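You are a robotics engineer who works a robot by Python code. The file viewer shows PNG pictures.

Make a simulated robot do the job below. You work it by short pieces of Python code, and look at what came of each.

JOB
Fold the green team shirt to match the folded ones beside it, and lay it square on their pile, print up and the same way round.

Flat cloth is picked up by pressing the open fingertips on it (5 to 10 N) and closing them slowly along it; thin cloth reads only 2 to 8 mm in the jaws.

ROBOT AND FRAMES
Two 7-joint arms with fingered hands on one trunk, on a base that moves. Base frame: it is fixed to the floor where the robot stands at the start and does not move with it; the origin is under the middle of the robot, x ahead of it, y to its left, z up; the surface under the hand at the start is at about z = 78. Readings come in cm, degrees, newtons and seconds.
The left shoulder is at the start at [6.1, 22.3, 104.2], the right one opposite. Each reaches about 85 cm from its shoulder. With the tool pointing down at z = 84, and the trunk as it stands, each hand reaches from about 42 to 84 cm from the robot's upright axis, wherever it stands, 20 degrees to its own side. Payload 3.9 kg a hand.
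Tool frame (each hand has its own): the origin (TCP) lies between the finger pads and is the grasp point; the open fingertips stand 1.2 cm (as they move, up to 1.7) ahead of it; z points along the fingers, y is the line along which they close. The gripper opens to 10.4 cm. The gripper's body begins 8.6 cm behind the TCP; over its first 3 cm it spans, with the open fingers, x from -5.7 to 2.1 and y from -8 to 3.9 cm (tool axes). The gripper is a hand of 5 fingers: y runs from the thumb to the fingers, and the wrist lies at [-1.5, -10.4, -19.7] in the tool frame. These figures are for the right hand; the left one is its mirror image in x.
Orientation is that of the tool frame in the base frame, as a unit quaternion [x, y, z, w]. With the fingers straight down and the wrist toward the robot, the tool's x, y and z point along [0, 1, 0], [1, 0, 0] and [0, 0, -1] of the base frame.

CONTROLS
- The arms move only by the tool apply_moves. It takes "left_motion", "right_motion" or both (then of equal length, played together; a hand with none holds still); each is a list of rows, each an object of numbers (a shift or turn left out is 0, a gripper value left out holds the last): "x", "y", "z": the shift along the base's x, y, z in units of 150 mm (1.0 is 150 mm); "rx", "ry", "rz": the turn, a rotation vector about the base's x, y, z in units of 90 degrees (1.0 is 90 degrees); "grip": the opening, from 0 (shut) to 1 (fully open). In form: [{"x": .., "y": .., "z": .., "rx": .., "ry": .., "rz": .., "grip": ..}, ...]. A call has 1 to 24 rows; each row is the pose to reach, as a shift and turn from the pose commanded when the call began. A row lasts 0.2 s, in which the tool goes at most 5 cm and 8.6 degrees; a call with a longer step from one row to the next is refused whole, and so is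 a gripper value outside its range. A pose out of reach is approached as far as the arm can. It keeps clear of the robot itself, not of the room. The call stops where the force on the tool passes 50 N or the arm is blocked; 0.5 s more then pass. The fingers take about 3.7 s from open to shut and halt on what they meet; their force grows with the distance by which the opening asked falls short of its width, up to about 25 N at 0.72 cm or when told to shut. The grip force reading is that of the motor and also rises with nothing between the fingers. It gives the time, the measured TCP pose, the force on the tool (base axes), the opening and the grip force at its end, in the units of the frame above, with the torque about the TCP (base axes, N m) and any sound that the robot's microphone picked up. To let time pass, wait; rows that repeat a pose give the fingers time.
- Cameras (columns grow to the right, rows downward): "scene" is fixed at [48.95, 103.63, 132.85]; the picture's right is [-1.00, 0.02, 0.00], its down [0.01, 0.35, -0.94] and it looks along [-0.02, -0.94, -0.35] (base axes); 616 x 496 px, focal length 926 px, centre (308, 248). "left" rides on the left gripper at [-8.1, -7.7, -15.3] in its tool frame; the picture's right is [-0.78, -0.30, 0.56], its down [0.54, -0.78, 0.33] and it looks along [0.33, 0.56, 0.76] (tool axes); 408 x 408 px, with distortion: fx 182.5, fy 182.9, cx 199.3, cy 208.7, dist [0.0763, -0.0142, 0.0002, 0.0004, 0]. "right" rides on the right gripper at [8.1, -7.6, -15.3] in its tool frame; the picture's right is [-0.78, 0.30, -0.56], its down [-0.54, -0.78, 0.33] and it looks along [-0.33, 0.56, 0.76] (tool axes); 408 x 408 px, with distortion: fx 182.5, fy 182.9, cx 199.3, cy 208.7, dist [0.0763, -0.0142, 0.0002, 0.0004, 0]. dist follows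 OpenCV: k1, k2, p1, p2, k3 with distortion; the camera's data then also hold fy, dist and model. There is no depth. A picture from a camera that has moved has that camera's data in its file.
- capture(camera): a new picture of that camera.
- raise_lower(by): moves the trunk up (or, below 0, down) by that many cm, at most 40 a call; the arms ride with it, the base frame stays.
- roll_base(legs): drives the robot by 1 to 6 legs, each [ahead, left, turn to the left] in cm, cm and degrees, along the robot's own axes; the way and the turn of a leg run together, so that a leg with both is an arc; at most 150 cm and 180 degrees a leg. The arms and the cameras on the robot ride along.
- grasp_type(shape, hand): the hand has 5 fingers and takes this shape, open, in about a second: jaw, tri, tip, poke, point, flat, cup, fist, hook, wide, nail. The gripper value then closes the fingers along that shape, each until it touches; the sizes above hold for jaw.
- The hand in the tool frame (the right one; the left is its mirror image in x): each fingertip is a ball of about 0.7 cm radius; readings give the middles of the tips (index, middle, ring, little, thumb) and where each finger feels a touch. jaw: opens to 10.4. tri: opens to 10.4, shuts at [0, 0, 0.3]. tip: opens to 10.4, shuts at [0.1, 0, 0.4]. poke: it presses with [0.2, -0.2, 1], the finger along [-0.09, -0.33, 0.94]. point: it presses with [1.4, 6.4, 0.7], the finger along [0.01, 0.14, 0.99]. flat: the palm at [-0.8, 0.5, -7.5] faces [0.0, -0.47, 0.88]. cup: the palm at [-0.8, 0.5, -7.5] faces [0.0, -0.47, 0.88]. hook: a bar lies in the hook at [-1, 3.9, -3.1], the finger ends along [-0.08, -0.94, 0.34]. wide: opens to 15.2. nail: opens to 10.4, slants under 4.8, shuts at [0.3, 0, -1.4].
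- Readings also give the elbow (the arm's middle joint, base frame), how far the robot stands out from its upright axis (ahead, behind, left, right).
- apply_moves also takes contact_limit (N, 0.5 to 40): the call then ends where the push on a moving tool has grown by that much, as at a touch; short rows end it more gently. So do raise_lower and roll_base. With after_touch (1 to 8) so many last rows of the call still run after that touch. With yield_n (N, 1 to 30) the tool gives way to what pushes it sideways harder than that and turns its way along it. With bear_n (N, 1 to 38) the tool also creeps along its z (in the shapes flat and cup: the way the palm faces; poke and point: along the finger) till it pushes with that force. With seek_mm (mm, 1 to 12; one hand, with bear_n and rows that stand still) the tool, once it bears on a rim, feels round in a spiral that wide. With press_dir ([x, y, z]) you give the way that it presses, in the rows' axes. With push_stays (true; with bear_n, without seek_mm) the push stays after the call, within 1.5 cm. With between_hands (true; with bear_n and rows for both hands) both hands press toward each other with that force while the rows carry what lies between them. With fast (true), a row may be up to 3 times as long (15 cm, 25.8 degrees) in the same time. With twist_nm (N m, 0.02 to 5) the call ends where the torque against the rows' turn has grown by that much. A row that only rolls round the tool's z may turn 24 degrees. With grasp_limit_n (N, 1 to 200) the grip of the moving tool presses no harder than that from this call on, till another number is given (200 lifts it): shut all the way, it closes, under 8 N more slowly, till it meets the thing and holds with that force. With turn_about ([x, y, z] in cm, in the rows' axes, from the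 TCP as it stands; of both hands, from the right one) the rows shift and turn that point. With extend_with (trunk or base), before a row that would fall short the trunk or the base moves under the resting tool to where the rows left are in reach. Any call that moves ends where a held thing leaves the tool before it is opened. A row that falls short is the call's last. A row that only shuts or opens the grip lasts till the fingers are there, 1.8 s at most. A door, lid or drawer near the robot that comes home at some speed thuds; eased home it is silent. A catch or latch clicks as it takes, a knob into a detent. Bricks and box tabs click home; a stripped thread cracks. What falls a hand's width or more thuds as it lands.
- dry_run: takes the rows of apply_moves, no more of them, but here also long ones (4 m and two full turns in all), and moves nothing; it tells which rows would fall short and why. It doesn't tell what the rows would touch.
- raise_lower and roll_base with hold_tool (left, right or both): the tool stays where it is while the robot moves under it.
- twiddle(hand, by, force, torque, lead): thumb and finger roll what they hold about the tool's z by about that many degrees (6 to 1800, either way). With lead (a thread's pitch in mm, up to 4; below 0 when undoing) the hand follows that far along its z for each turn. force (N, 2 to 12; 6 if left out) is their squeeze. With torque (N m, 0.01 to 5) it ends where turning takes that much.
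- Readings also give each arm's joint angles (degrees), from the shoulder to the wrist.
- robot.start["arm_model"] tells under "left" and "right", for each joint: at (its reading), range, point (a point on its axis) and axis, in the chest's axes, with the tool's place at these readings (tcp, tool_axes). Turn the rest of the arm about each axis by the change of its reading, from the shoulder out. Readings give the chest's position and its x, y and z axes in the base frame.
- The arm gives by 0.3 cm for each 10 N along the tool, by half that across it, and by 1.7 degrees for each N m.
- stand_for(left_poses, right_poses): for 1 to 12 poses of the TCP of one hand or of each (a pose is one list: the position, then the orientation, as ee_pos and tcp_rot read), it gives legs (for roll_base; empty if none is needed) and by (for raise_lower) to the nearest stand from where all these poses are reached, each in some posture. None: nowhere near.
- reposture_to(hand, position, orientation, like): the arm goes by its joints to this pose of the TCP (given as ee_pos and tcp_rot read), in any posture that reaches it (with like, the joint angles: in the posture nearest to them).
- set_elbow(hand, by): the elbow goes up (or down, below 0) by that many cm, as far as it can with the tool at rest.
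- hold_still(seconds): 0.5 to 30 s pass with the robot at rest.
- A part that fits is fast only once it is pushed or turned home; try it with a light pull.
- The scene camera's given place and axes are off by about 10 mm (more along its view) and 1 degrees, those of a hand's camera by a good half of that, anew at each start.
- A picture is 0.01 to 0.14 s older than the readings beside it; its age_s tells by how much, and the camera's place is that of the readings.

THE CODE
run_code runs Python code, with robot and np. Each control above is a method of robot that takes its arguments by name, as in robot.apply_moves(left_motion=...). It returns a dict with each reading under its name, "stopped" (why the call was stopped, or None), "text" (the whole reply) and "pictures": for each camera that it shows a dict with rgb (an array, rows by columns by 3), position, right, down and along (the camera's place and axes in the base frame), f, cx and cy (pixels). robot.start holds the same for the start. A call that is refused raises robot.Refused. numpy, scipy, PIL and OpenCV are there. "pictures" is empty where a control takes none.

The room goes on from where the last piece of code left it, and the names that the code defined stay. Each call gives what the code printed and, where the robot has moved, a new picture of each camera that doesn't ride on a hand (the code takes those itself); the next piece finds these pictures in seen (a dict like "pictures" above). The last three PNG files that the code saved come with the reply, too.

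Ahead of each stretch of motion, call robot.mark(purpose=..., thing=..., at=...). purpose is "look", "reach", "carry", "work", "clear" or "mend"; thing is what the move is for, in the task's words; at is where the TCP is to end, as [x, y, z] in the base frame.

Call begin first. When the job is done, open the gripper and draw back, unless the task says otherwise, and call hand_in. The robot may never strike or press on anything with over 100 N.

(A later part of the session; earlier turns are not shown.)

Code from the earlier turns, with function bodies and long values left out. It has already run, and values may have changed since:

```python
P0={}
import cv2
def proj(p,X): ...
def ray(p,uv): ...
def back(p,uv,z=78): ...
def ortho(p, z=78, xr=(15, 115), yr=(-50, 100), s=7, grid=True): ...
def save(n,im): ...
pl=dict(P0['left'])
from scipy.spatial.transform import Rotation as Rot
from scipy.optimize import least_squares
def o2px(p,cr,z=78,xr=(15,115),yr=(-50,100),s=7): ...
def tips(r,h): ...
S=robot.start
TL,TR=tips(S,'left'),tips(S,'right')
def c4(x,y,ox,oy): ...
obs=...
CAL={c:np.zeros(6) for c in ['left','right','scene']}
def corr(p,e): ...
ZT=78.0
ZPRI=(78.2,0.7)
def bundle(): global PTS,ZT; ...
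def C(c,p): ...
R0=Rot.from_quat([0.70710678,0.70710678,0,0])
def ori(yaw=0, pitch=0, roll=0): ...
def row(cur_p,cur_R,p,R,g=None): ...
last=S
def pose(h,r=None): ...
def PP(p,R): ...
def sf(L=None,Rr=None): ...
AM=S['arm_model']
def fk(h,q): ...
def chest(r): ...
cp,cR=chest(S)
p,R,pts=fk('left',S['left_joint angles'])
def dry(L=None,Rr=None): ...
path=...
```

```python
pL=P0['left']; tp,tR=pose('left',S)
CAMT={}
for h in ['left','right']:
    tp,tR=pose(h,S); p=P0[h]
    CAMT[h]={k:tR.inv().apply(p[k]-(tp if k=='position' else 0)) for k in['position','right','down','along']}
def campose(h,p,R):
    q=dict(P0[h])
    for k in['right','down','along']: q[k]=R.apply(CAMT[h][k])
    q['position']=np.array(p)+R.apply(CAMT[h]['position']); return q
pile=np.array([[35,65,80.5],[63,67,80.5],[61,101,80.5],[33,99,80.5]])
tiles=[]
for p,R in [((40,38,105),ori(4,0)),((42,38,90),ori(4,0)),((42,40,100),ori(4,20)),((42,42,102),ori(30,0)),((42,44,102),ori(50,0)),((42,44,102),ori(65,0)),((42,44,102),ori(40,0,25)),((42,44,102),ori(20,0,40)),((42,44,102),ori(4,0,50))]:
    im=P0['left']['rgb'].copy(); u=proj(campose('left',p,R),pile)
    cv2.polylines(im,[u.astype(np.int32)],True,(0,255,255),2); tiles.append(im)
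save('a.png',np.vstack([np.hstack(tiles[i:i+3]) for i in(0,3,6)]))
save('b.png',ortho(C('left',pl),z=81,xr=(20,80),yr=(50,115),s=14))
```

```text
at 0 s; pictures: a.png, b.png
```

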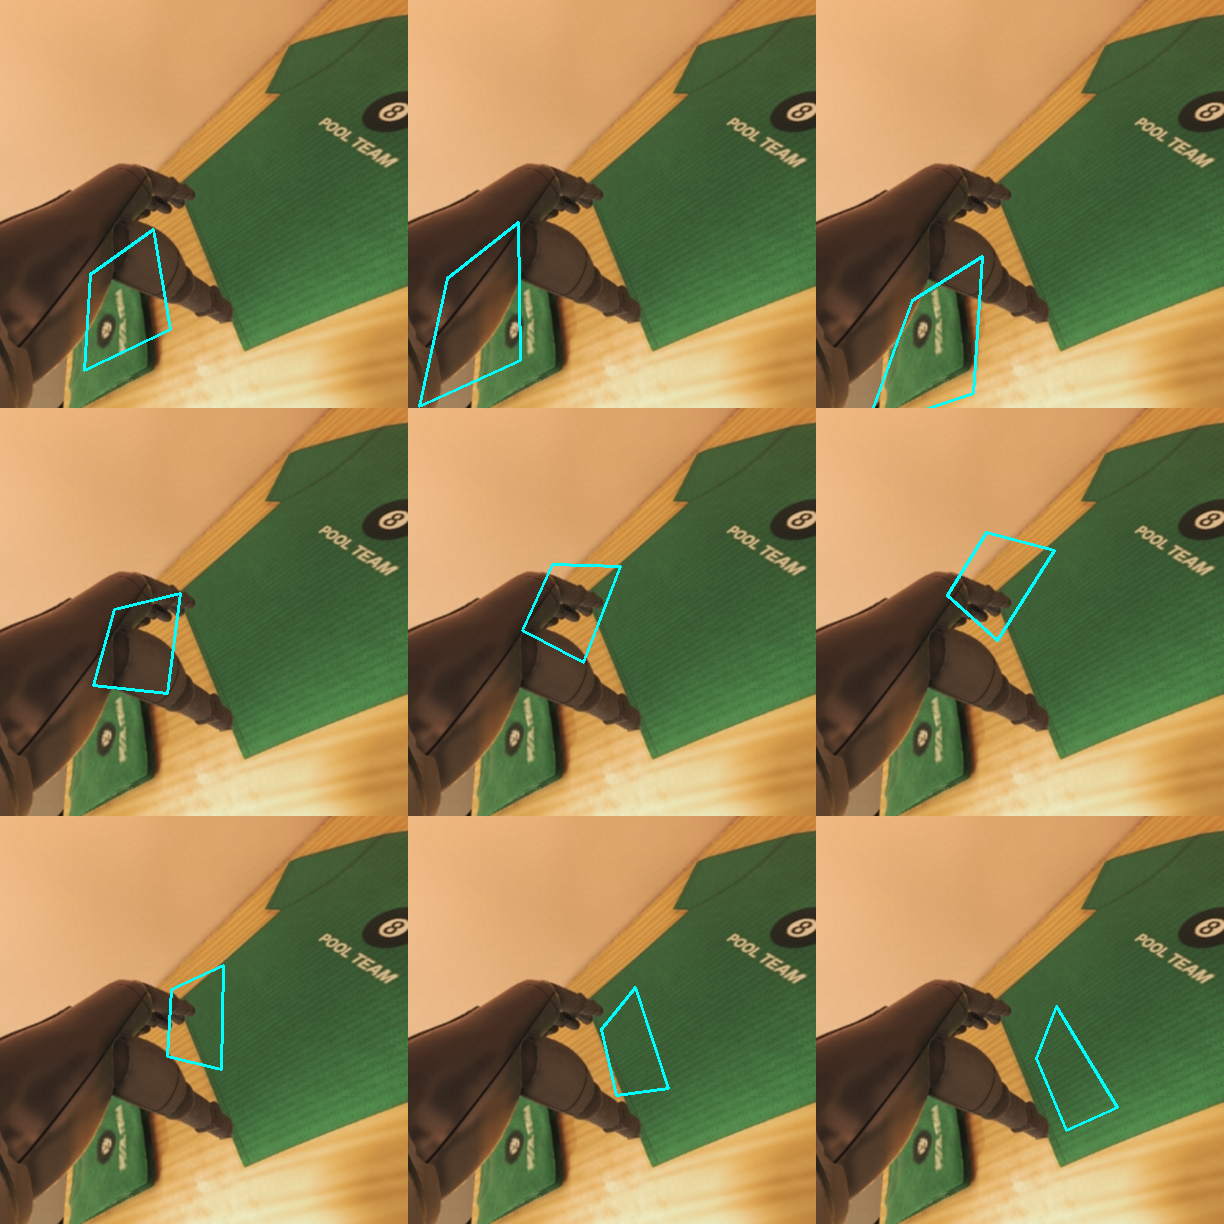

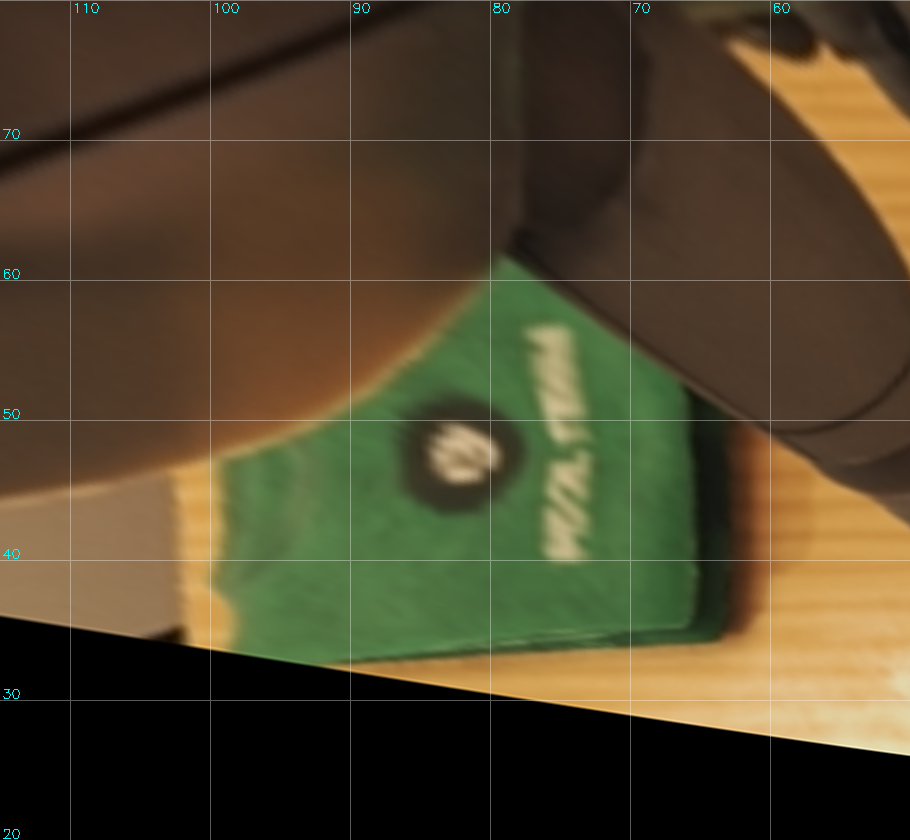

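```python
for xt,pt in [(28,45),(28,60),(30,45),(30,60),(32,40)]:
    path=[(50,79.5,0),(49,95,5),(44,110,pt*.5),(36,123,pt*.85),(xt,131,pt),(xt+11,120,pt*.8),(xt+25,105,25),(xt+38,92,15),(76,84,12),(78,82,12),(80,81,12),(82,80.5,12)]
    print('top',xt,pt)
    dry([((x,30.5,z),ori(0,p)) for x,z,p in path],[((x,-30.5,z),ori(0,p)) for x,z,p in path]);
print('look'); dry([((48,46,103),ori(32,0,28))])
```

```text
top 28 45
every row is in reach
top 28 60
every row is in reach
top 30 45
every row is in reach
top 30 60
every row is in reach
top 32 40
every row is in reach
look
every row is in reach
at 0 s; pictures: scene
```

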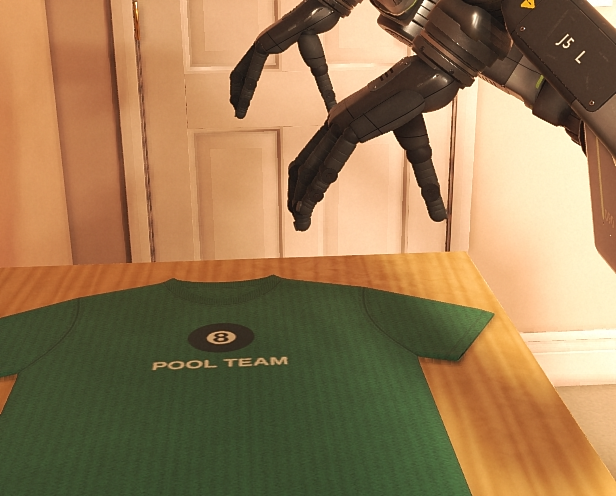

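```python
from scipy.interpolate import PchipInterpolator
from scipy.spatial.transform import Slerp
def show(r,keys=('ee_pos','ft_force','finger_gap','grasp_force')):
    print('stopped:',r['stopped'],'| clock',r['clock'])
    for h in['left','right']: print(' ',h,[r[h+'_'+k] for k in keys], 'q',np.round(r[h+'_joint angles']).astype(int).tolist())
    ex=[l for l in r['text'].split('\n') if not any(l.startswith(k) for k in ['left_ee','left_tcp','left_ft','left_fing','left_gr','left_sh','left_jo','left_el','right_ee','right_tcp','right_ft','right_fing','right_gr','right_sh','right_jo','right_el','clock','chest axes','stands out'])]
    print('  '+' | '.join(ex))
def plan(way,n=None,step=3.5,rstep=7.0,ease=True):
    # way: {hand:[(p,R,grip or None),...]} same count; smooth path through them, both hands in step
    hs=list(way); m=len(way[hs[0]])
    Ps={h:np.array([pose(h)[0]]+[np.array(w[0],float) for w in way[h]]) for h in hs}
    Rs={h:Rot.concatenate([pose(h)[1]]+[w[1] for w in way[h]]) for h in hs}
    seg=np.zeros(m)
    for h in hs:
        d=np.linalg.norm(np.diff(Ps[h],axis=0),axis=1)/step
        a=np.degrees((Rs[h][1:]*Rs[h][:-1].inv()).magnitude())/rstep
        seg=np.maximum(seg,np.maximum(d,a))
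    seg=np.maximum(seg,0.05); T=np.r_[0,np.cumsum(seg)]
    n=n or int(np.ceil(T[-1]*(1.15 if ease else 1)))
    u=np.linspace(0,1,n+1)[1:]
    if ease and n>3:
        uu=np.linspace(0,1,400); w=min(0.3,2.0/n); v=np.minimum(1,np.minimum(uu,1-uu)/w+0.15); c=np.cumsum(v); c=(c-c[0])/(c[-1]-c[0]); u=np.interp(u,uu,c)
    t=np.clip(u*T[-1],0,T[-1]); out={}
    for h in hs:
        P=PchipInterpolator(T,Ps[h])(t); R=Slerp(T,Rs[h])(t)
        g=[w[2] if len(w)>2 else None for w in way[h]]
        if any(x is not None for x in g):
            gg=[GR[h]]
            for x in g: gg.append(gg[-1] if x is None else x)
            G=np.interp(t,T,gg)
        else: G=[None]*n
        out[h]=[(P[i],R[i],G[i]) for i in range(n)]
    return out
GR={'left':1.0,'right':1.0}
def run(pl,check=True,quiet=False,**kw):
    global last
    hs=list(pl); n=len(pl[hs[0]]); base={h:pose(h) for h in hs}
    k=int(np.ceil(n/24)); cuts=np.linspace(0,n,k+1).round().astype(int)
    for a,b in zip(cuts[:-1],cuts[1:]):
        args={h+'_motion':[row(*base[h],*x) for x in pl[h][a:b]] for h in hs}
        if check:
            d=robot.dry_run(**args)
            if 'every row is in reach' not in d['text']:
                print('DRY:',d['text']); raise RuntimeError('short')
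        last=robot.apply_moves(**args,**kw)
        for h in hs:
            base[h]=pl[h][b-1][:2]
            if pl[h][b-1][2] is not None: GR[h]=pl[h][b-1][2]
        if last['stopped']: break
    if not quiet: show(last)
    return last
def dryplan(pl):
    hs=list(pl); n=len(pl[hs[0]]); idx=np.unique(np.linspace(0,n-1,min(n,24)).round().astype(int))
    d=robot.dry_run(**{h+'_motion':[row(*pose(h),*pl[h][i][:2]) for i in idx] for h in hs})
    print(n,'rows:','\n'.join(l for l in d['text'].split('\n') if 'fingertips at' not in l))
def cap(c,n=1):
    ps=[robot.capture(camera=c)['pictures'][c] for i in range(n)]
    p=dict(ps[-1]); p['rgb']=np.mean([q['rgb'].astype(float) for q in ps],0).round().astype(np.uint8); return p
def big(p,k=2): return cv2.resize(p['rgb'],None,fx=k,fy=k,interpolation=cv2.INTER_CUBIC)
robot.mark(purpose='reach',thing='green team shirt',at=[43.5,38.2,80])
last=robot.roll_base(legs=[[-4.3,5.0,3.6]]); show(last)
robot.mark(purpose='look',thing='pile of folded shirts',at=[42,50,103])
run(plan({'left':[((42,50,103),ori(36,0,28),1.0)],'right':[((47.5,-18,97),ori(3.8),0.75)]}))
P1={c:cap(c,3) for c in['left','right','scene']}
save('a.png',np.hstack([big(P1['left']),big(P1['right'])]))
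save('b.png',ortho(C('left',P1['left']),z=81,xr=(20,80),yr=(50,115),s=14))
```

```text
stopped: None | clock 1.7
  left [[36.77, 34.86, 107.19], [-0.3, 0.1, -0.3], 10.38, 0.1] q [129, 66, -75, 119, 90, -98, 53]
  right [[47.01, -3.8, 107.64], [0.3, -0.4, -0.4], 10.38, 0.0] q [125, 36, -78, 103, -98, 97, -114]
  trunk travel left (down, up): [-16.8, 22.4] | robot x, y, heading: [-4.35, 4.96, 3.7] | chest position: [-2.14, 5.05, 104.88]
stopped: None | clock 4.5
  left [[41.92, 49.97, 103.1], [-0.4, -0.1, -0.2], 10.38, 0.0] q [138, 58, -107, 102, 66, -110, 54]
  right [[47.38, -18.09, 97.18], [0.4, 0.0, -0.1], 7.85, 0.2] q [113, 63, -80, 117, -105, 84, -126]
  left joints allow a turn about the tool's z of: [130.0, -60.0] | right joints allow a turn about the tool's z of: [320.0, -30.0] | trunk travel left (down, up): [-16.8, 22.4] | robot x, y, heading: [-4.34, 4.95, 3.7] | chest position: [-2.11, 5.01, 104.78]
at 4 s; pictures: scene, a.png, b.png
```

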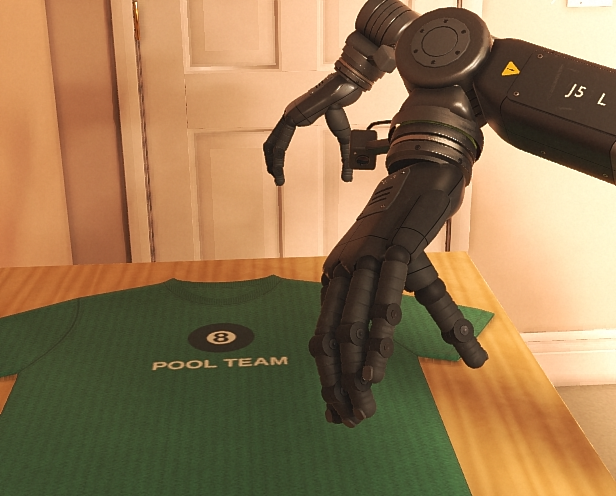

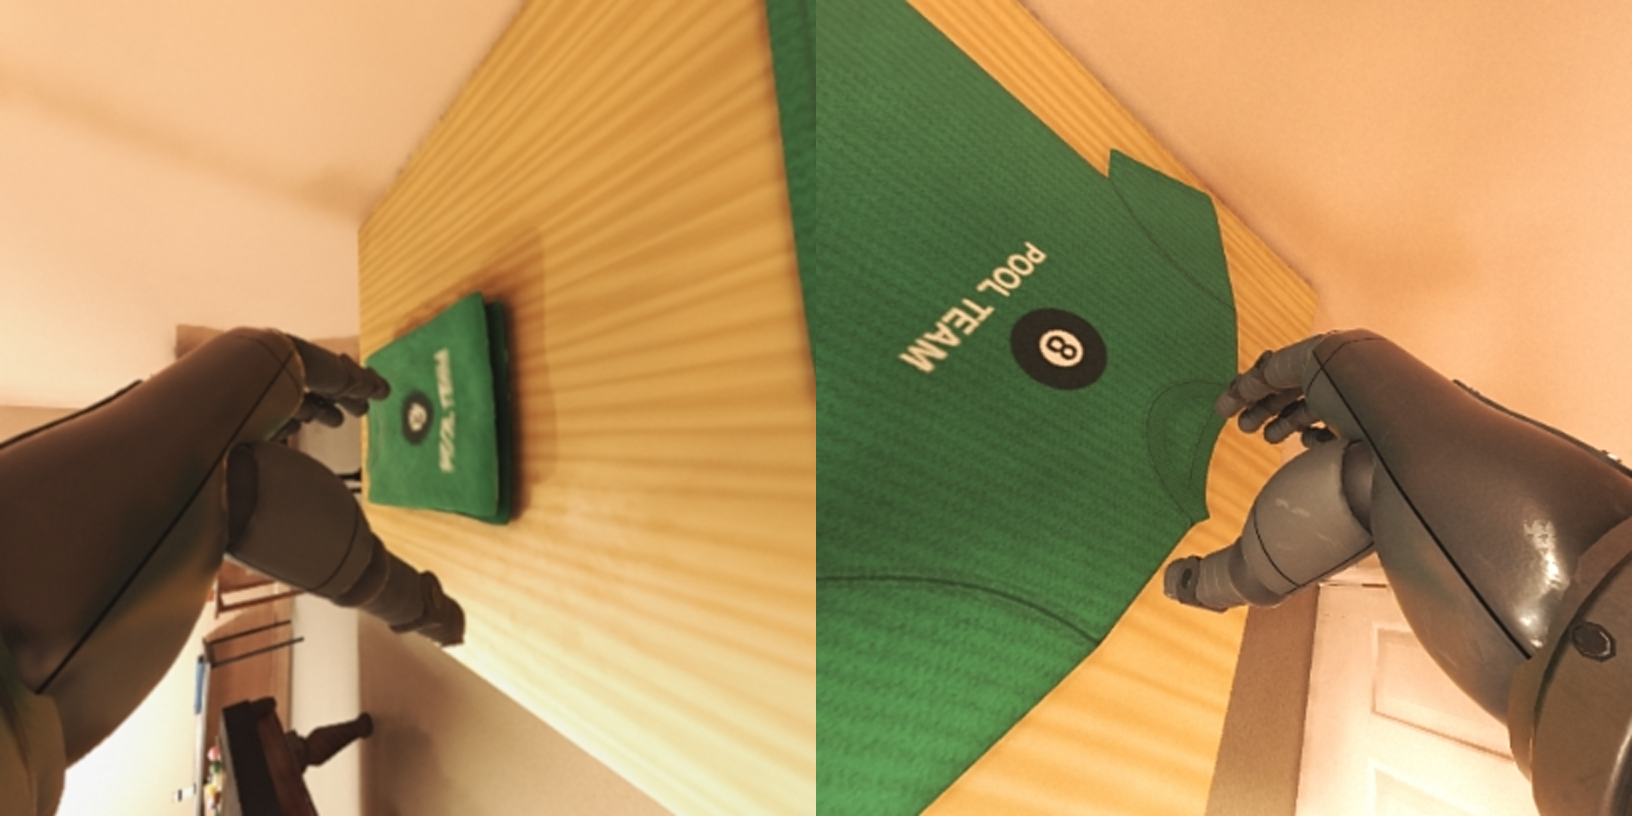

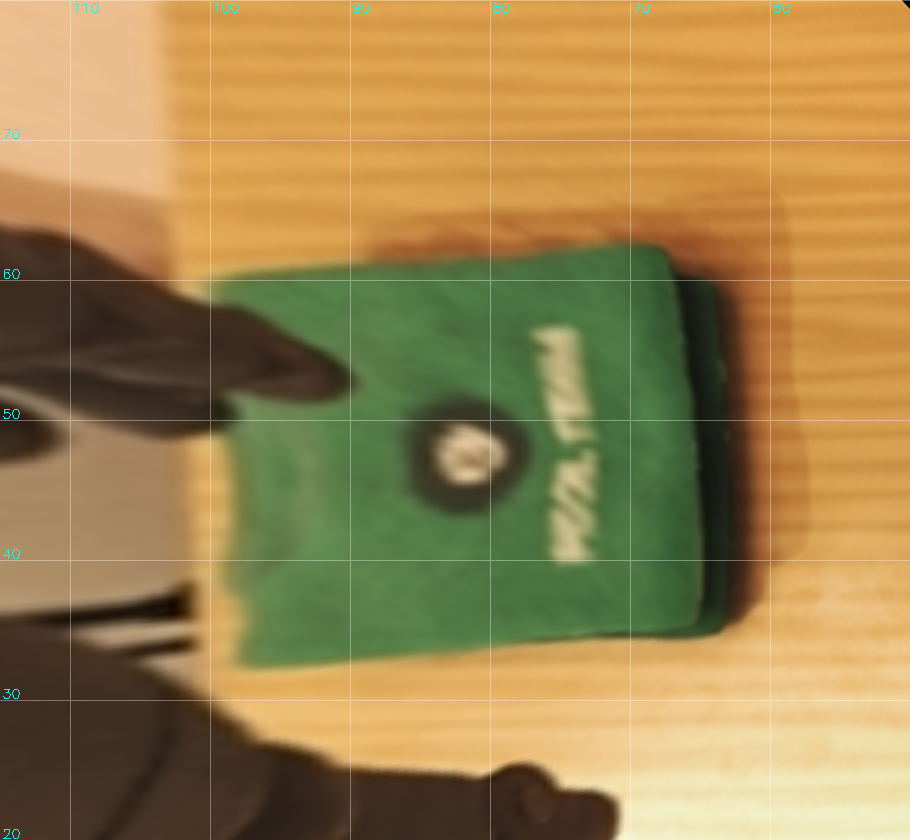

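```python
kw=dict(z=81,xr=(20,80),yr=(50,115),s=14)
for n,cr in dict(p_ball=(467,455),p_nr=(698,628),p_tP=(572,562),p_tM=(555,327)).items(): obs.append(('left',P1['left'],n,o2px(C('left',P1['left']),cr,**kw),0.8))
for n,cr in dict(p_ball=(461,453),p_nr=(693,626),p_tP=(565,562),p_tM=(548,327)).items(): obs.append(('left',P0['left'],n,o2px(C('left',P0['left']),cr,**kw),1.0))
save('a.png',ortho(C('right',P1['right']),z=78.5,xr=(20,105),yr=(-40,30),s=12))
im=ortho(C('left',P1['left']),z=78.5,xr=(10,105),yr=(25,115),s=9); save('b.png',im)
save('c.png',cv2.resize(P1['left']['rgb'][130:280,165:275],None,fx=7,fy=7,interpolation=cv2.INTER_CUBIC))
```

```text
at 4 s; pictures: a.png, b.png, c.png
```

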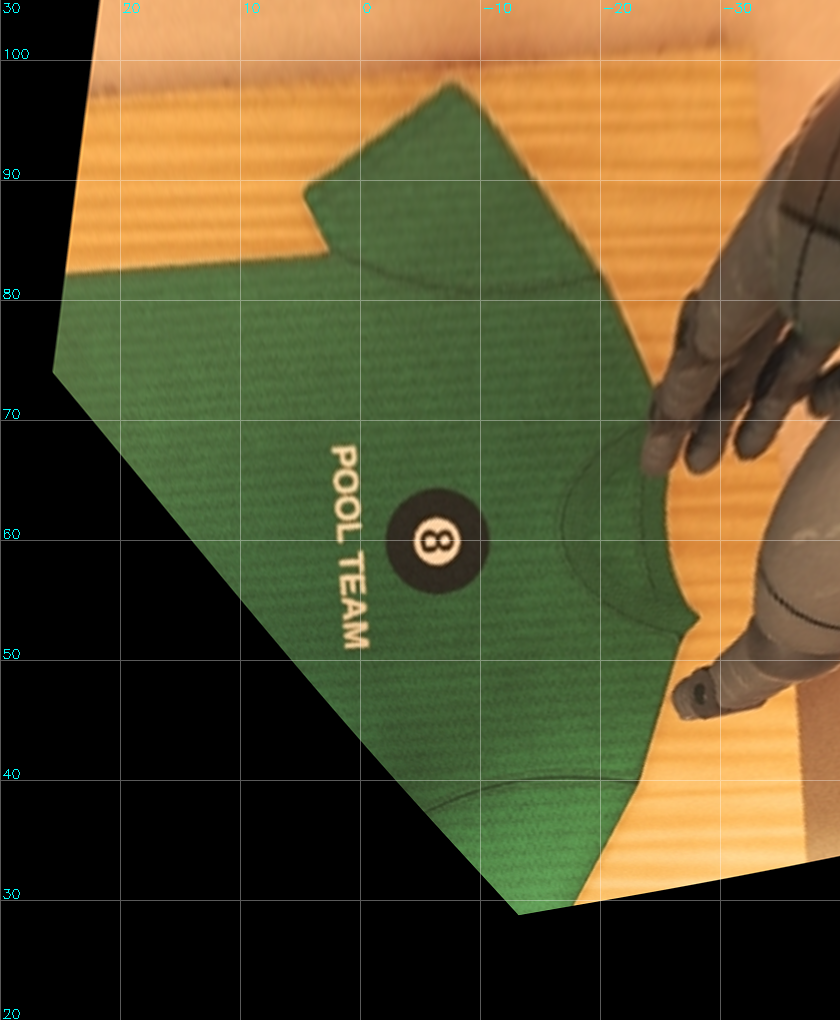

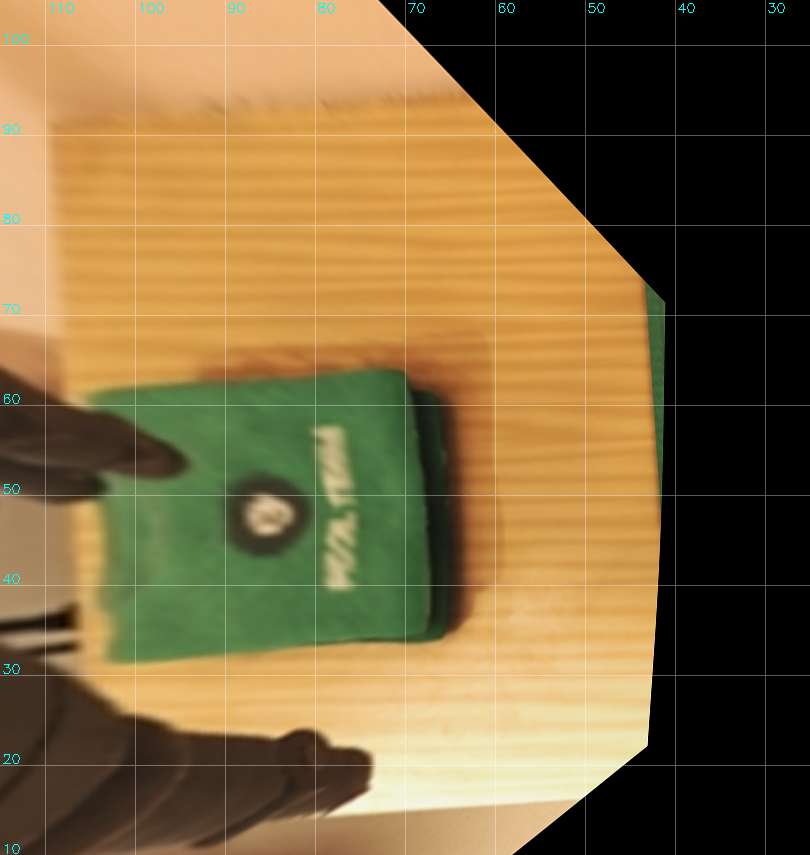

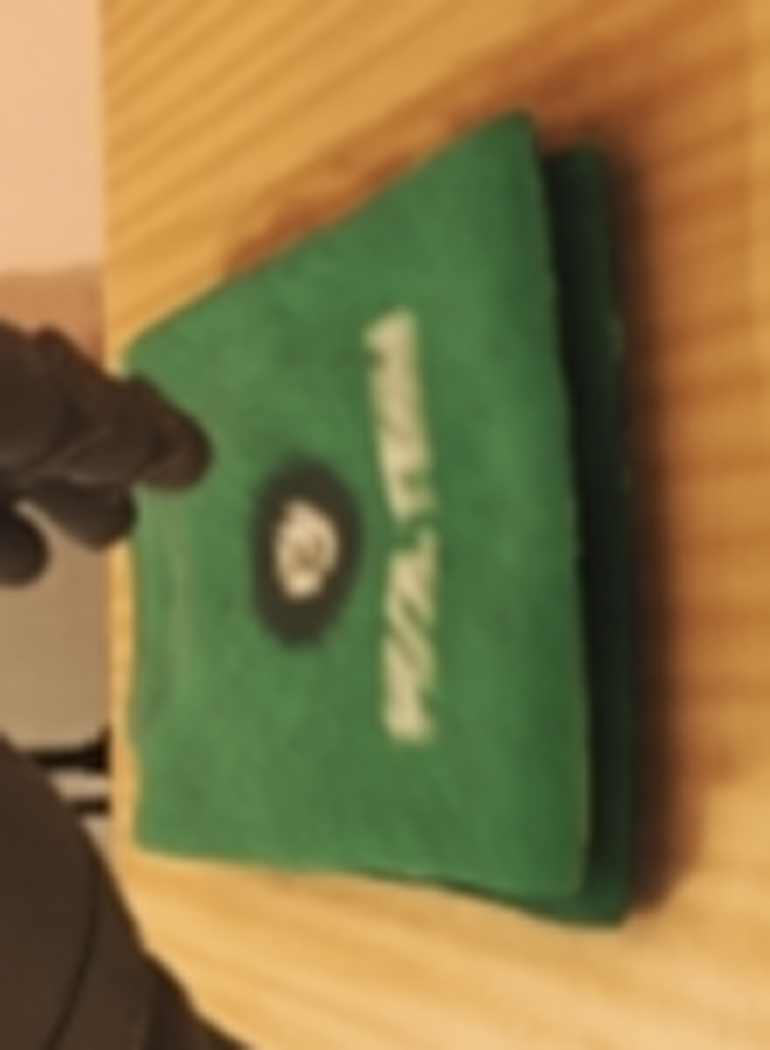

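```python
kw=dict(z=78.5,xr=(20,105),yr=(-40,30),s=12)
for n,cr in dict(fso=(453,80),fsi=(303,190),fap=(330,253),ball=(437,541),nc=(700,619),fsh=(601,273),nsh=(639,782),tP=(344,446),tM=(357,649)).items():
    obs.append(('right',P1['right'],n,o2px(C('right',P1['right']),cr,**kw),0.8))
bundle()
print(last['right_fingertips'],last['right_finger_gap'])
TH=np.radians(3.7); O=np.array([-4.34,4.95]); EA=np.array([np.cos(TH),np.sin(TH)]); EB=np.array([-np.sin(TH),np.cos(TH)])
def T(a,b,z): return np.r_[O+a*EA+b*EB,z]
def AB(p): p=np.asarray(p); d=p[...,:2]-O; return np.stack([d@EA,d@EB,p[...,2]],-1)
def OT(yaw=0,pitch=0,roll=0): return ori(yaw+3.7,pitch,roll)
for n in PTS: print(n,AB(PTS[n]).round(1))
def orthoT(p,z=78.5,ar=(20,106),br=(-45,105),s=7,grid=True):
    As=np.arange(ar[1],ar[0],-1/s); Bs=np.arange(br[1],br[0],-1/s); B,A=np.meshgrid(Bs,As)
    XY=O+A[...,None]*EA+B[...,None]*EB
    uv=proj(p,np.concatenate([XY,np.full(A.shape+(1,),z)],-1)).astype(np.float32)
    im=cv2.remap(p['rgb'],uv[...,0],uv[...,1],cv2.INTER_CUBIC)
    if grid:
        ov=im.copy()
        for x in range(int(np.ceil(ar[0]/10))*10,int(ar[1])+1,10):
            r=int(round((ar[1]-x)*s)); cv2.line(ov,(0,r),(im.shape[1],r),(255,255,255),1)
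            for i in(im,ov): cv2.putText(i,str(x),(2,r-2),0,0.45,(0,255,255),1)
        for y in range(int(np.ceil(br[0]/10))*10,int(br[1])+1,10):
            c=int(round((br[1]-y)*s)); cv2.line(ov,(c,0),(c,im.shape[0]),(255,255,255),1)
            for i in(im,ov): cv2.putText(i,str(y),(c+2,12),0,0.45,(0,255,255),1)
        im=cv2.addWeighted(im,0.7,ov,0.3,0)
    return im
save('a.png',orthoT(C('left',P0['left'])))
save('b.png',orthoT(C('left',P1['left']),z=81,ar=(35,85),br=(45,105),s=14))
```

```text
left [-0.02  0.26  0.94 -0.49 -0.19  0.07]
right [ 0.11  0.15  0.25 -0.44 -0.09  0.37]
scene [ 0.01  0.08  0.07 -0.24 -0.77  0.22]
z 78.59747597142683 cost 10.607584365183019 147
ball [59.8 -6.4 78.6]
fap [84.   2.5 78.6]
fc [ 68.7 -27.1  78.6]
fsh [ 81.7 -20.1  78.6]
fsi [88.8  4.7 78.6]
fso [97.9 -7.9 78.6]
hn [31.8 40.5 78.6]
nap [34.5 -0.3 78.6]
nc [ 53.4 -28.2  78.6]
nsh [ 39.9 -23.1  78.6]
nsi [29.9  0.8 78.6]
nso [ 22.5 -13.1  78.6]
p_ball [47.4 80.5 81.7]
p_nr [35.4 64.5 81.7]
p_tM [56.7 75.8 80.6]
p_tP [39.9 74.  81.1]
tM [50.9  0.3 78.6]
tP [67.8  1.3 78.6]
[[0.62, 4.65, 0.39], [-1.11, 4.61, 0.44], [-2.73, 4.7, 0.03], [-4.27, 4.81, -1.39], [-0.08, -4.61, 0.34]] 7.85
ball [ 63.3 -15.5  78.6]
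fap [88.  -8.1 78.6]
fc [ 70.9 -36.7  78.6]
fsh [ 84.2 -30.5  78.6]
fsi [93.  -6.2 78.6]
fso [101.2 -19.4  78.6]
hn [38.4 33.2 78.6]
nap [38.5 -7.7 78.6]
nc [ 55.5 -36.8  78.6]
nsh [ 42.3 -30.9  78.6]
nsi [33.9 -6.3 78.6]
nso [ 25.6 -19.7  78.6]
p_ball [56.5 72.1 81.7]
p_nr [43.5 56.8 81.7]
p_tM [65.5 66.8 80.6]
p_tP [48.6 66.  81.1]
tM [54.8 -8.2 78.6]
tP [71.7 -8.3 78.6]
at 4 s; pictures: a.png, b.png
```

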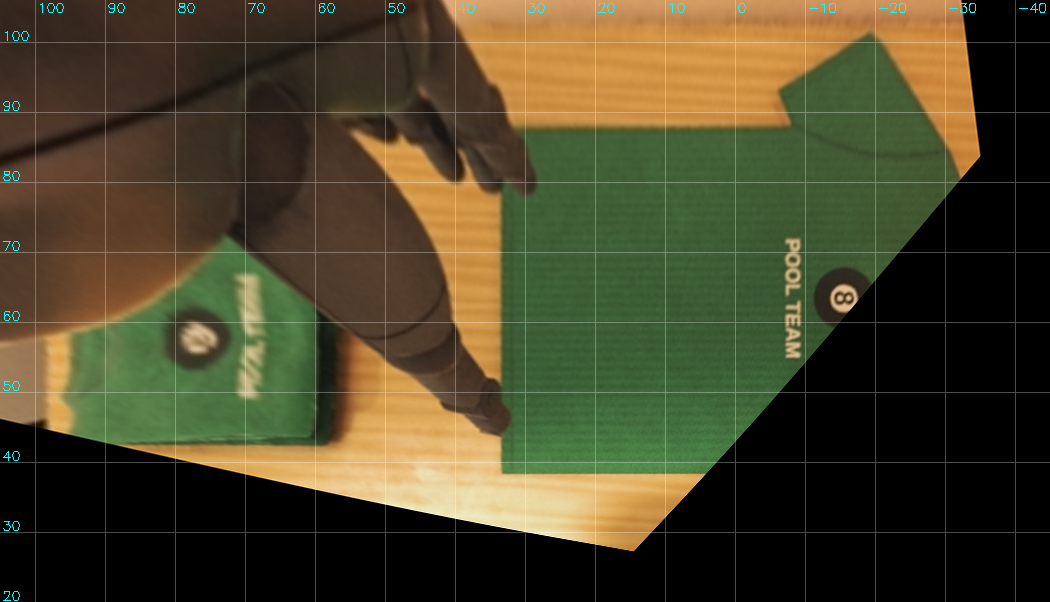

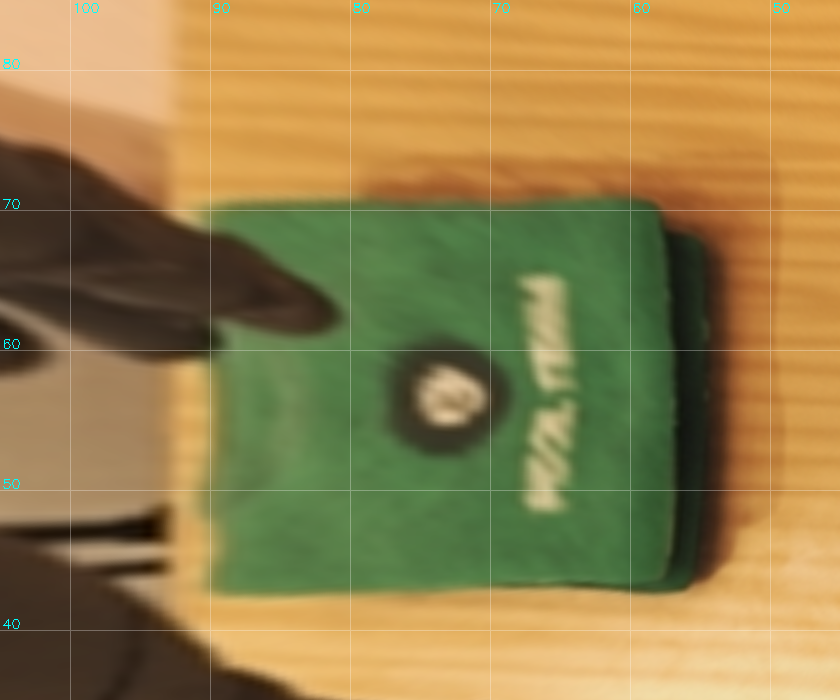

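```python
A1=49.6
robot.mark(purpose='reach',thing='green team shirt',at=T(A1,30,79.7).tolist())
run(plan({'left':[(T(A1,31,88),OT(),0.62),(T(A1,30,80.9),OT(),0.58)],'right':[(T(A1,-29.8,86),OT(),0.6),(T(A1,-30.3,80.9),OT(),0.58)]}))
def still(hs,n,grips=None,**kw):
    global last
    rows=[({} if grips is None else {'grip':float(grips[i])}) for i in range(n)]
    rows=[dict(x=0.0,**r) for r in rows]
    last=robot.apply_moves(**{h+'_motion':rows for h in hs},**kw)
    if grips is not None:
        for h in hs: GR[h]=float(grips[-1])
    show(last); return last
B=['left','right']
still(B,6,bear_n=7)
P2={c:cap(c) for c in B}
save('a.png',np.hstack([big(P2['left']),big(P2['right'])]))
print(last['left_fingertips'],last['right_fingertips'])
```

```text
stopped: None | clock 7.0
  left [[43.12, 37.96, 80.91], [-0.1, 0.0, -0.1], 6.0, 0.0] q [111, 72, -109, 122, 55, -59, 62]
  right [[47.08, -22.09, 80.86], [0.2, -0.1, 0.1], 6.1, 0.1] q [96, 73, -92, 121, -125, 62, -123]
  left joints allow a turn about the tool's z of: [210.0, -120.0] | right joints allow a turn about the tool's z of: [320.0, -30.0] | trunk travel left (down, up): [-16.8, 22.4] | robot x, y, heading: [-4.34, 4.95, 3.7] | chest position: [-2.2, 4.99, 104.89]
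stopped: None | clock 8.6
  left [[43.2, 38.0, 79.4], [-0.5, 0.0, 4.1], 6.03, 0.1] q [108, 71, -110, 121, 52, -57, 63]
  right [[47.1, -22.08, 79.31], [-0.1, 0.3, 4.0], 6.1, 0.0] q [94, 72, -93, 121, -128, 60, -122]
  left_mean force: [-0.07, 0.07, 0.65] | right_mean force: [0.17, 0.0, 0.74] | left joints allow a turn about the tool's z of: [210.0, -120.0] | right joints allow a turn about the tool's z of: [320.0, -30.0] | trunk travel left (down, up): [-16.8, 22.4] | robot x, y, heading: [-4.34, 4.95, 3.7] | chest position: [-2.3, 4.99, 104.91]
[[-0.59, 3.68, 0.38], [0.97, 3.86, 0.33], [2.71, 3.85, -0.04], [4.24, 3.96, -1.17], [-0.01, -3.84, 0.41]] [[0.58, 3.66, 0.42], [-1.11, 3.75, 0.4], [-2.73, 3.91, 0.02], [-4.25, 3.96, -1.21], [0.0, -3.77, 0.28]]
at 9 s; pictures: scene, a.png
```

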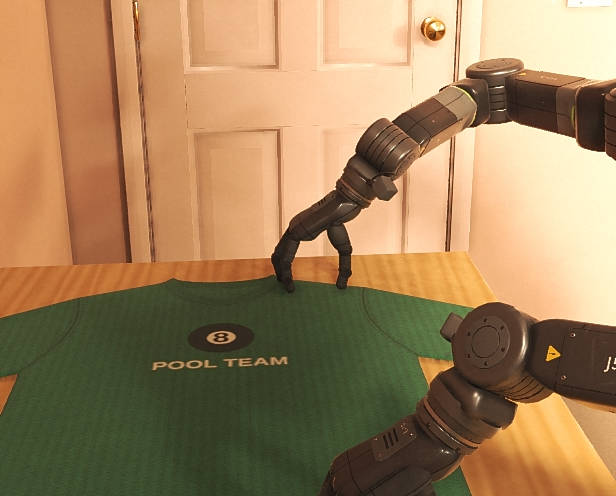

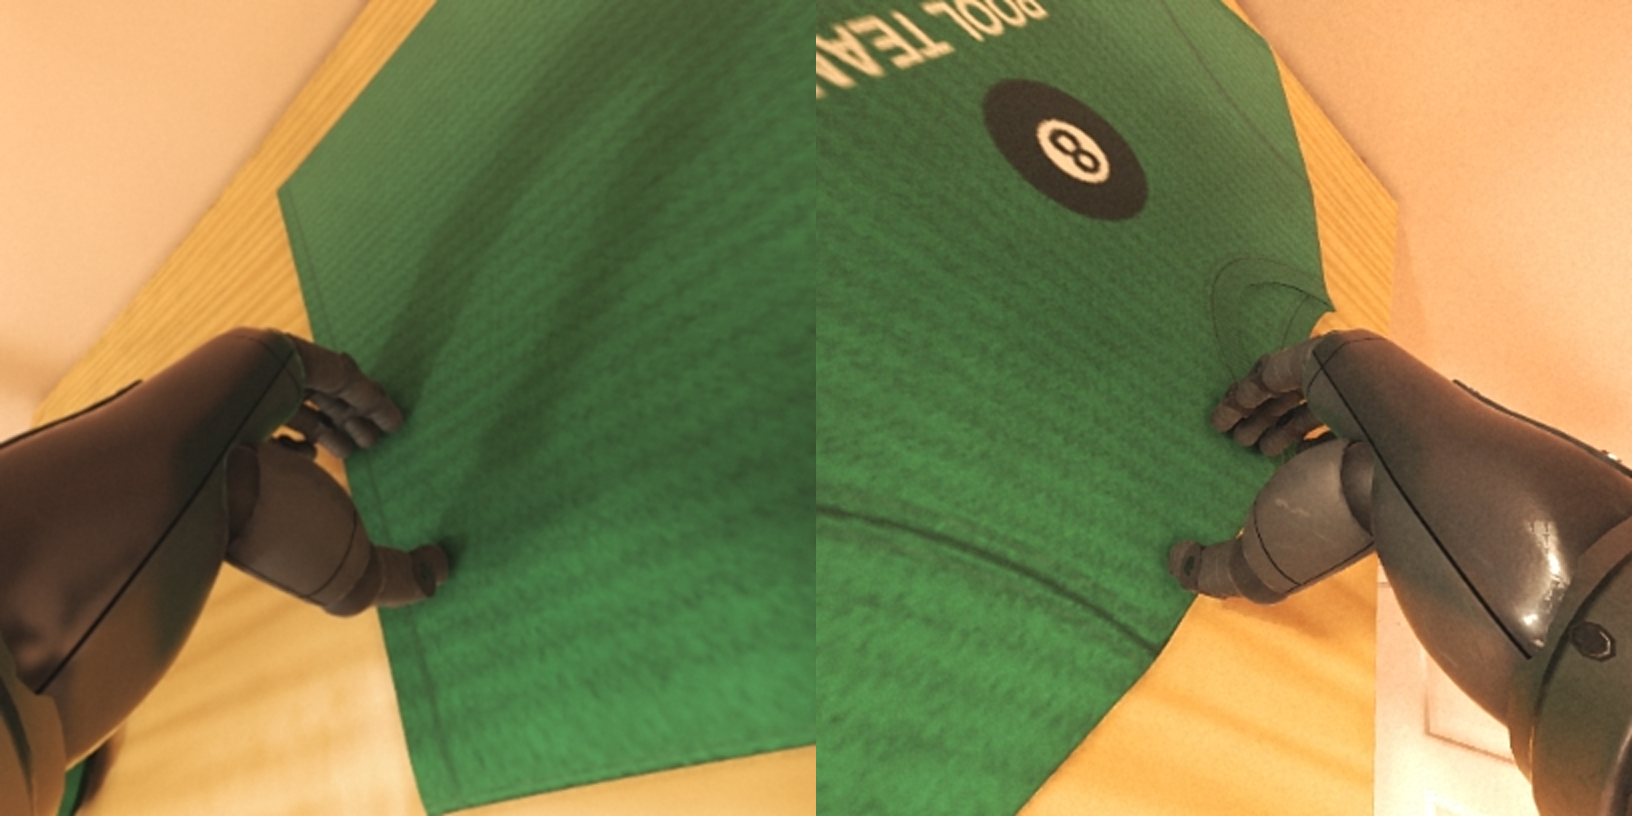

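```python
robot.mark(purpose='work',thing='green team shirt',at=T(A1,30,79.3).tolist())
still(B,16,grips=[0.58]*3+list(np.linspace(0.58,0,13)[1:])+[0],bear_n=7)
P3={c:cap(c) for c in B}
save('a.png',np.hstack([big(P3['left']),big(P3['right'])]))
print(last['left_fingertips'],last['right_fingertips'])
```

```text
stopped: None | clock 15.6
  left [[43.26, 37.93, 79.34], [1.5, -0.4, 8.3], 0.57, 25.0] q [108, 71, -110, 121, 52, -57, 64]
  right [[47.14, -22.02, 79.22], [0.3, 0.2, 7.4], 0.8, 25.0] q [93, 72, -92, 121, -128, 60, -121]
  left_mean force: [0.56, 0.02, 6.64] | right_mean force: [0.66, 0.1, 6.53] | left joints allow a turn about the tool's z of: [210.0, -120.0] | right joints allow a turn about the tool's z of: [320.0, -30.0] | trunk travel left (down, up): [-16.8, 22.4] | robot x, y, heading: [-4.34, 4.95, 3.7] | chest position: [-2.33, 4.97, 104.9]
[[-0.48, 0.94, 0.36], [1.13, 0.97, 0.37], [2.73, 0.58, -0.01], [4.34, 0.74, -1.19], [-0.12, -0.51, 0.08]] [[0.44, 1.21, 0.34], [-1.1, 1.16, 0.29], [-2.78, 0.79, -0.05], [-4.3, 0.88, -1.22], [0.04, -0.37, 0.11]]
at 16 s; pictures: scene, a.png
```

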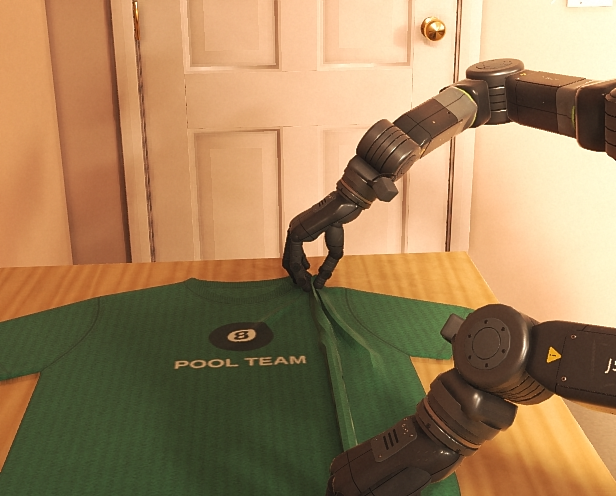

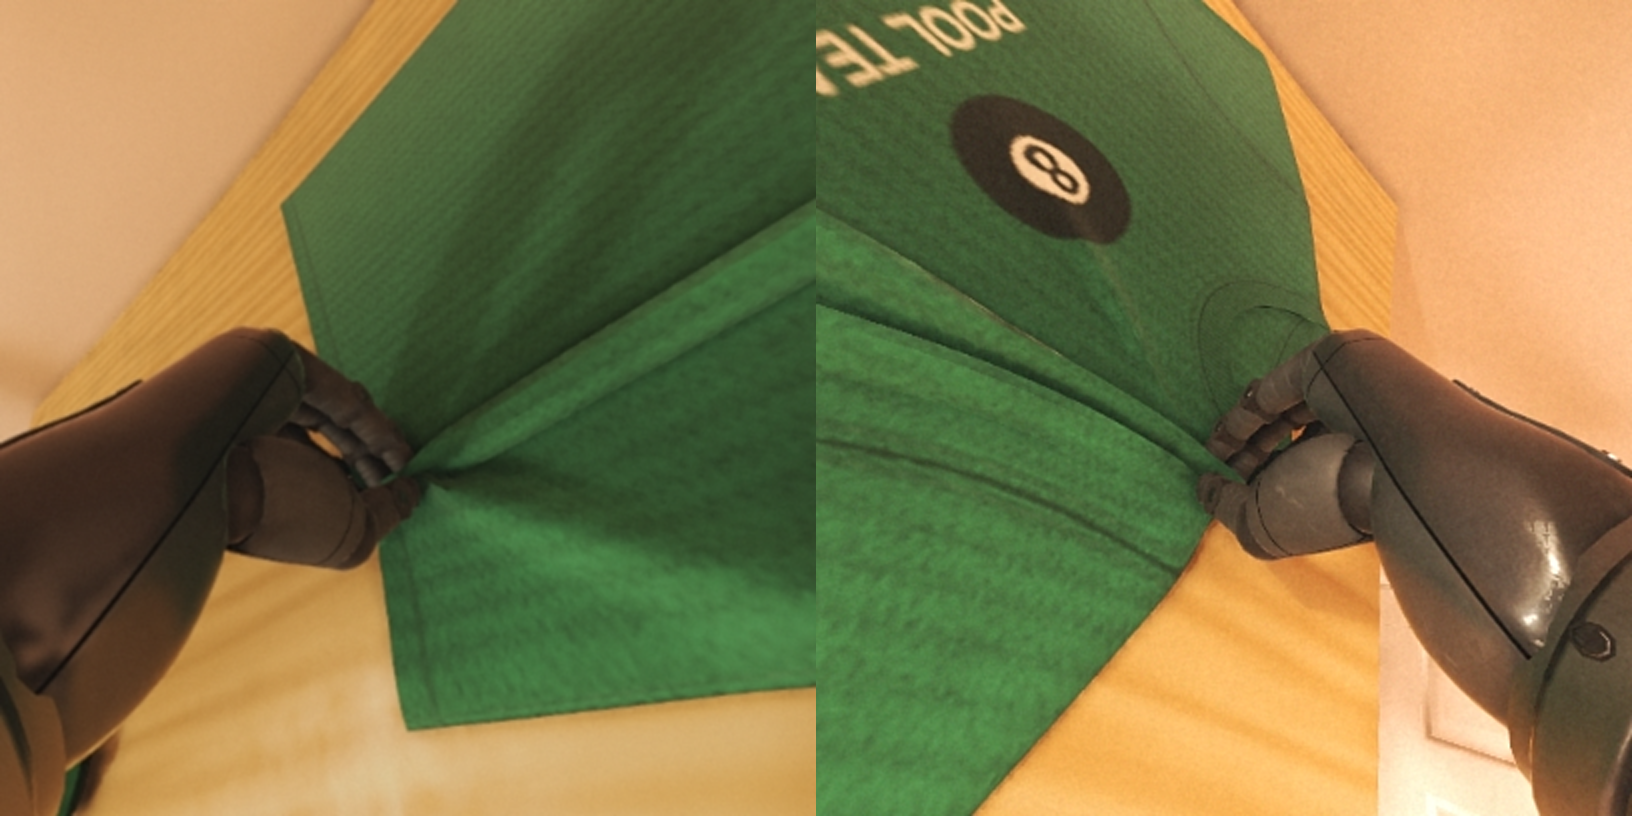

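```python
def both(path,bl=30.0,br=-30.3,yaw=0):
    return {'left':[(T(a,bl,z),OT(yaw,p)) for a,z,p in path],'right':[(T(a,br,z),OT(yaw,p)) for a,z,p in path]}
full=[(A1,84,0),(48.5,95,4),(44.5,110,20),(37,123,38),(29,131,45),(40,120,36),(54,105,25),(67,92,15),(76,84,10),(81,80.5,10)]
dryplan(plan(both(full)))
robot.mark(purpose='work',thing='green team shirt',at=T(29,30,131).tolist())
run(plan(both(full[:3],30.2,-30.5),step=2.2))
P4={c:cap(c) for c in B}
save('a.png',np.hstack([big(P4['left']),big(P4['right'])]))
```

```text
43 rows: every row is in reach
stopped: None | clock 19.5
  left [[37.99, 38.0, 109.45], [0.1, -0.7, -0.9], 0.25, 24.8] q [137, 78, -85, 128, 78, -82, 51]
  right [[41.99, -22.61, 109.61], [0.0, 1.1, -0.6], 0.55, 25.0] q [120, 76, -66, 128, -103, 86, -130]
  left joints allow a turn about the tool's z of: [210.0, -130.0] | right joints allow a turn about the tool's z of: [240.0, -30.0] | trunk travel left (down, up): [-16.8, 22.4] | robot x, y, heading: [-4.34, 4.95, 3.7] | chest position: [-2.43, 4.98, 105.3]
at 21 s; pictures: scene, a.png
```

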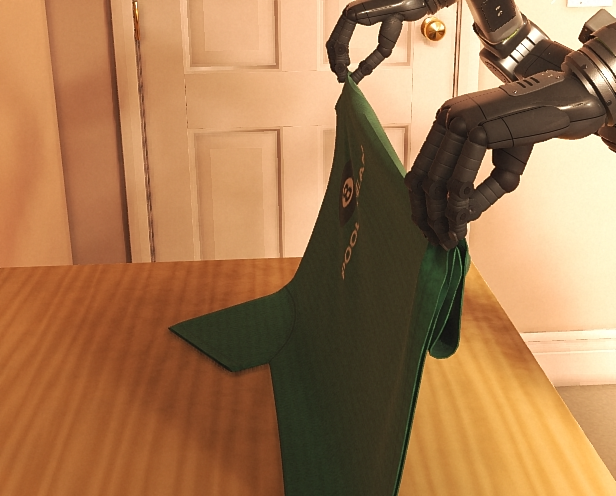

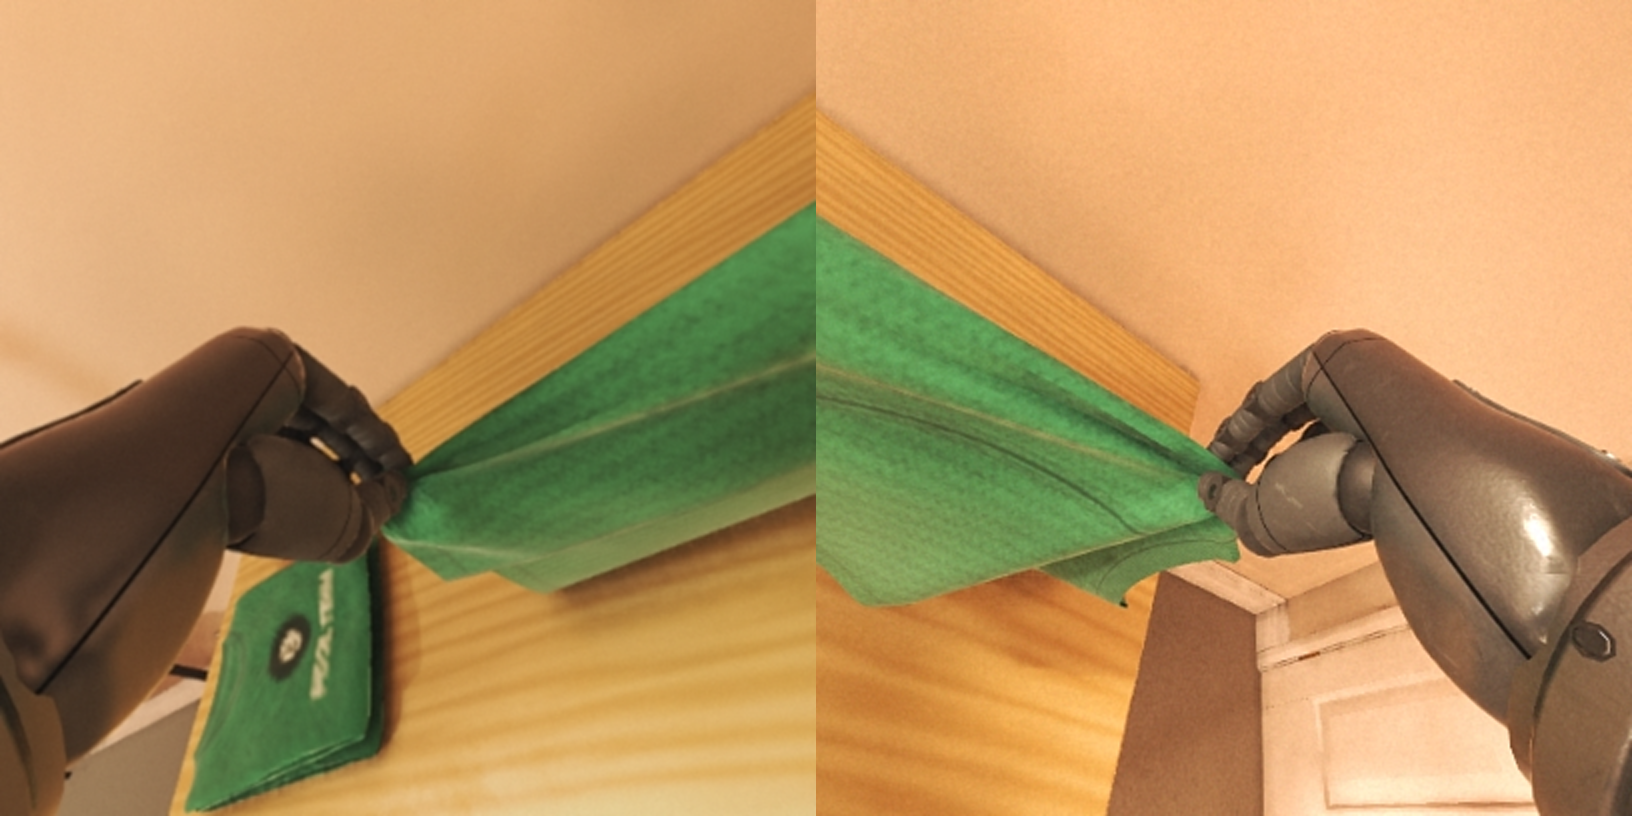

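```python
print(AB(pose('left')[0]),AB(pose('right')[0]))
run(plan(both([(37,122,38),(29,130.5,45)],30.3,-30.5),step=2.0))
P5={c:cap(c) for c in B}
save('a.png',np.hstack([big(P5['left']),big(P5['right'])]))
```

```text
[ 44.37456091  30.24945858 109.45      ] [ 44.45492018 -30.49233628 109.61      ]
stopped: None | clock 25.3
  left [[22.72, 37.14, 130.57], [0.0, -0.6, -0.9], 0.2, 25.3] q [156, 70, -54, 121, 89, -104, 48]
  right [[26.6, -23.66, 130.45], [-0.1, 1.2, -0.6], 0.47, 25.4] q [152, 70, -50, 122, -92, 105, -132]
  left joints allow a turn about the tool's z of: [120.0, -20.0] | right joints allow a turn about the tool's z of: [20.0, -30.0] | trunk travel left (down, up): [-16.8, 22.4] | robot x, y, heading: [-4.34, 4.95, 3.7] | chest position: [-2.39, 4.99, 104.95]
at 27 s; pictures: scene, a.png
```

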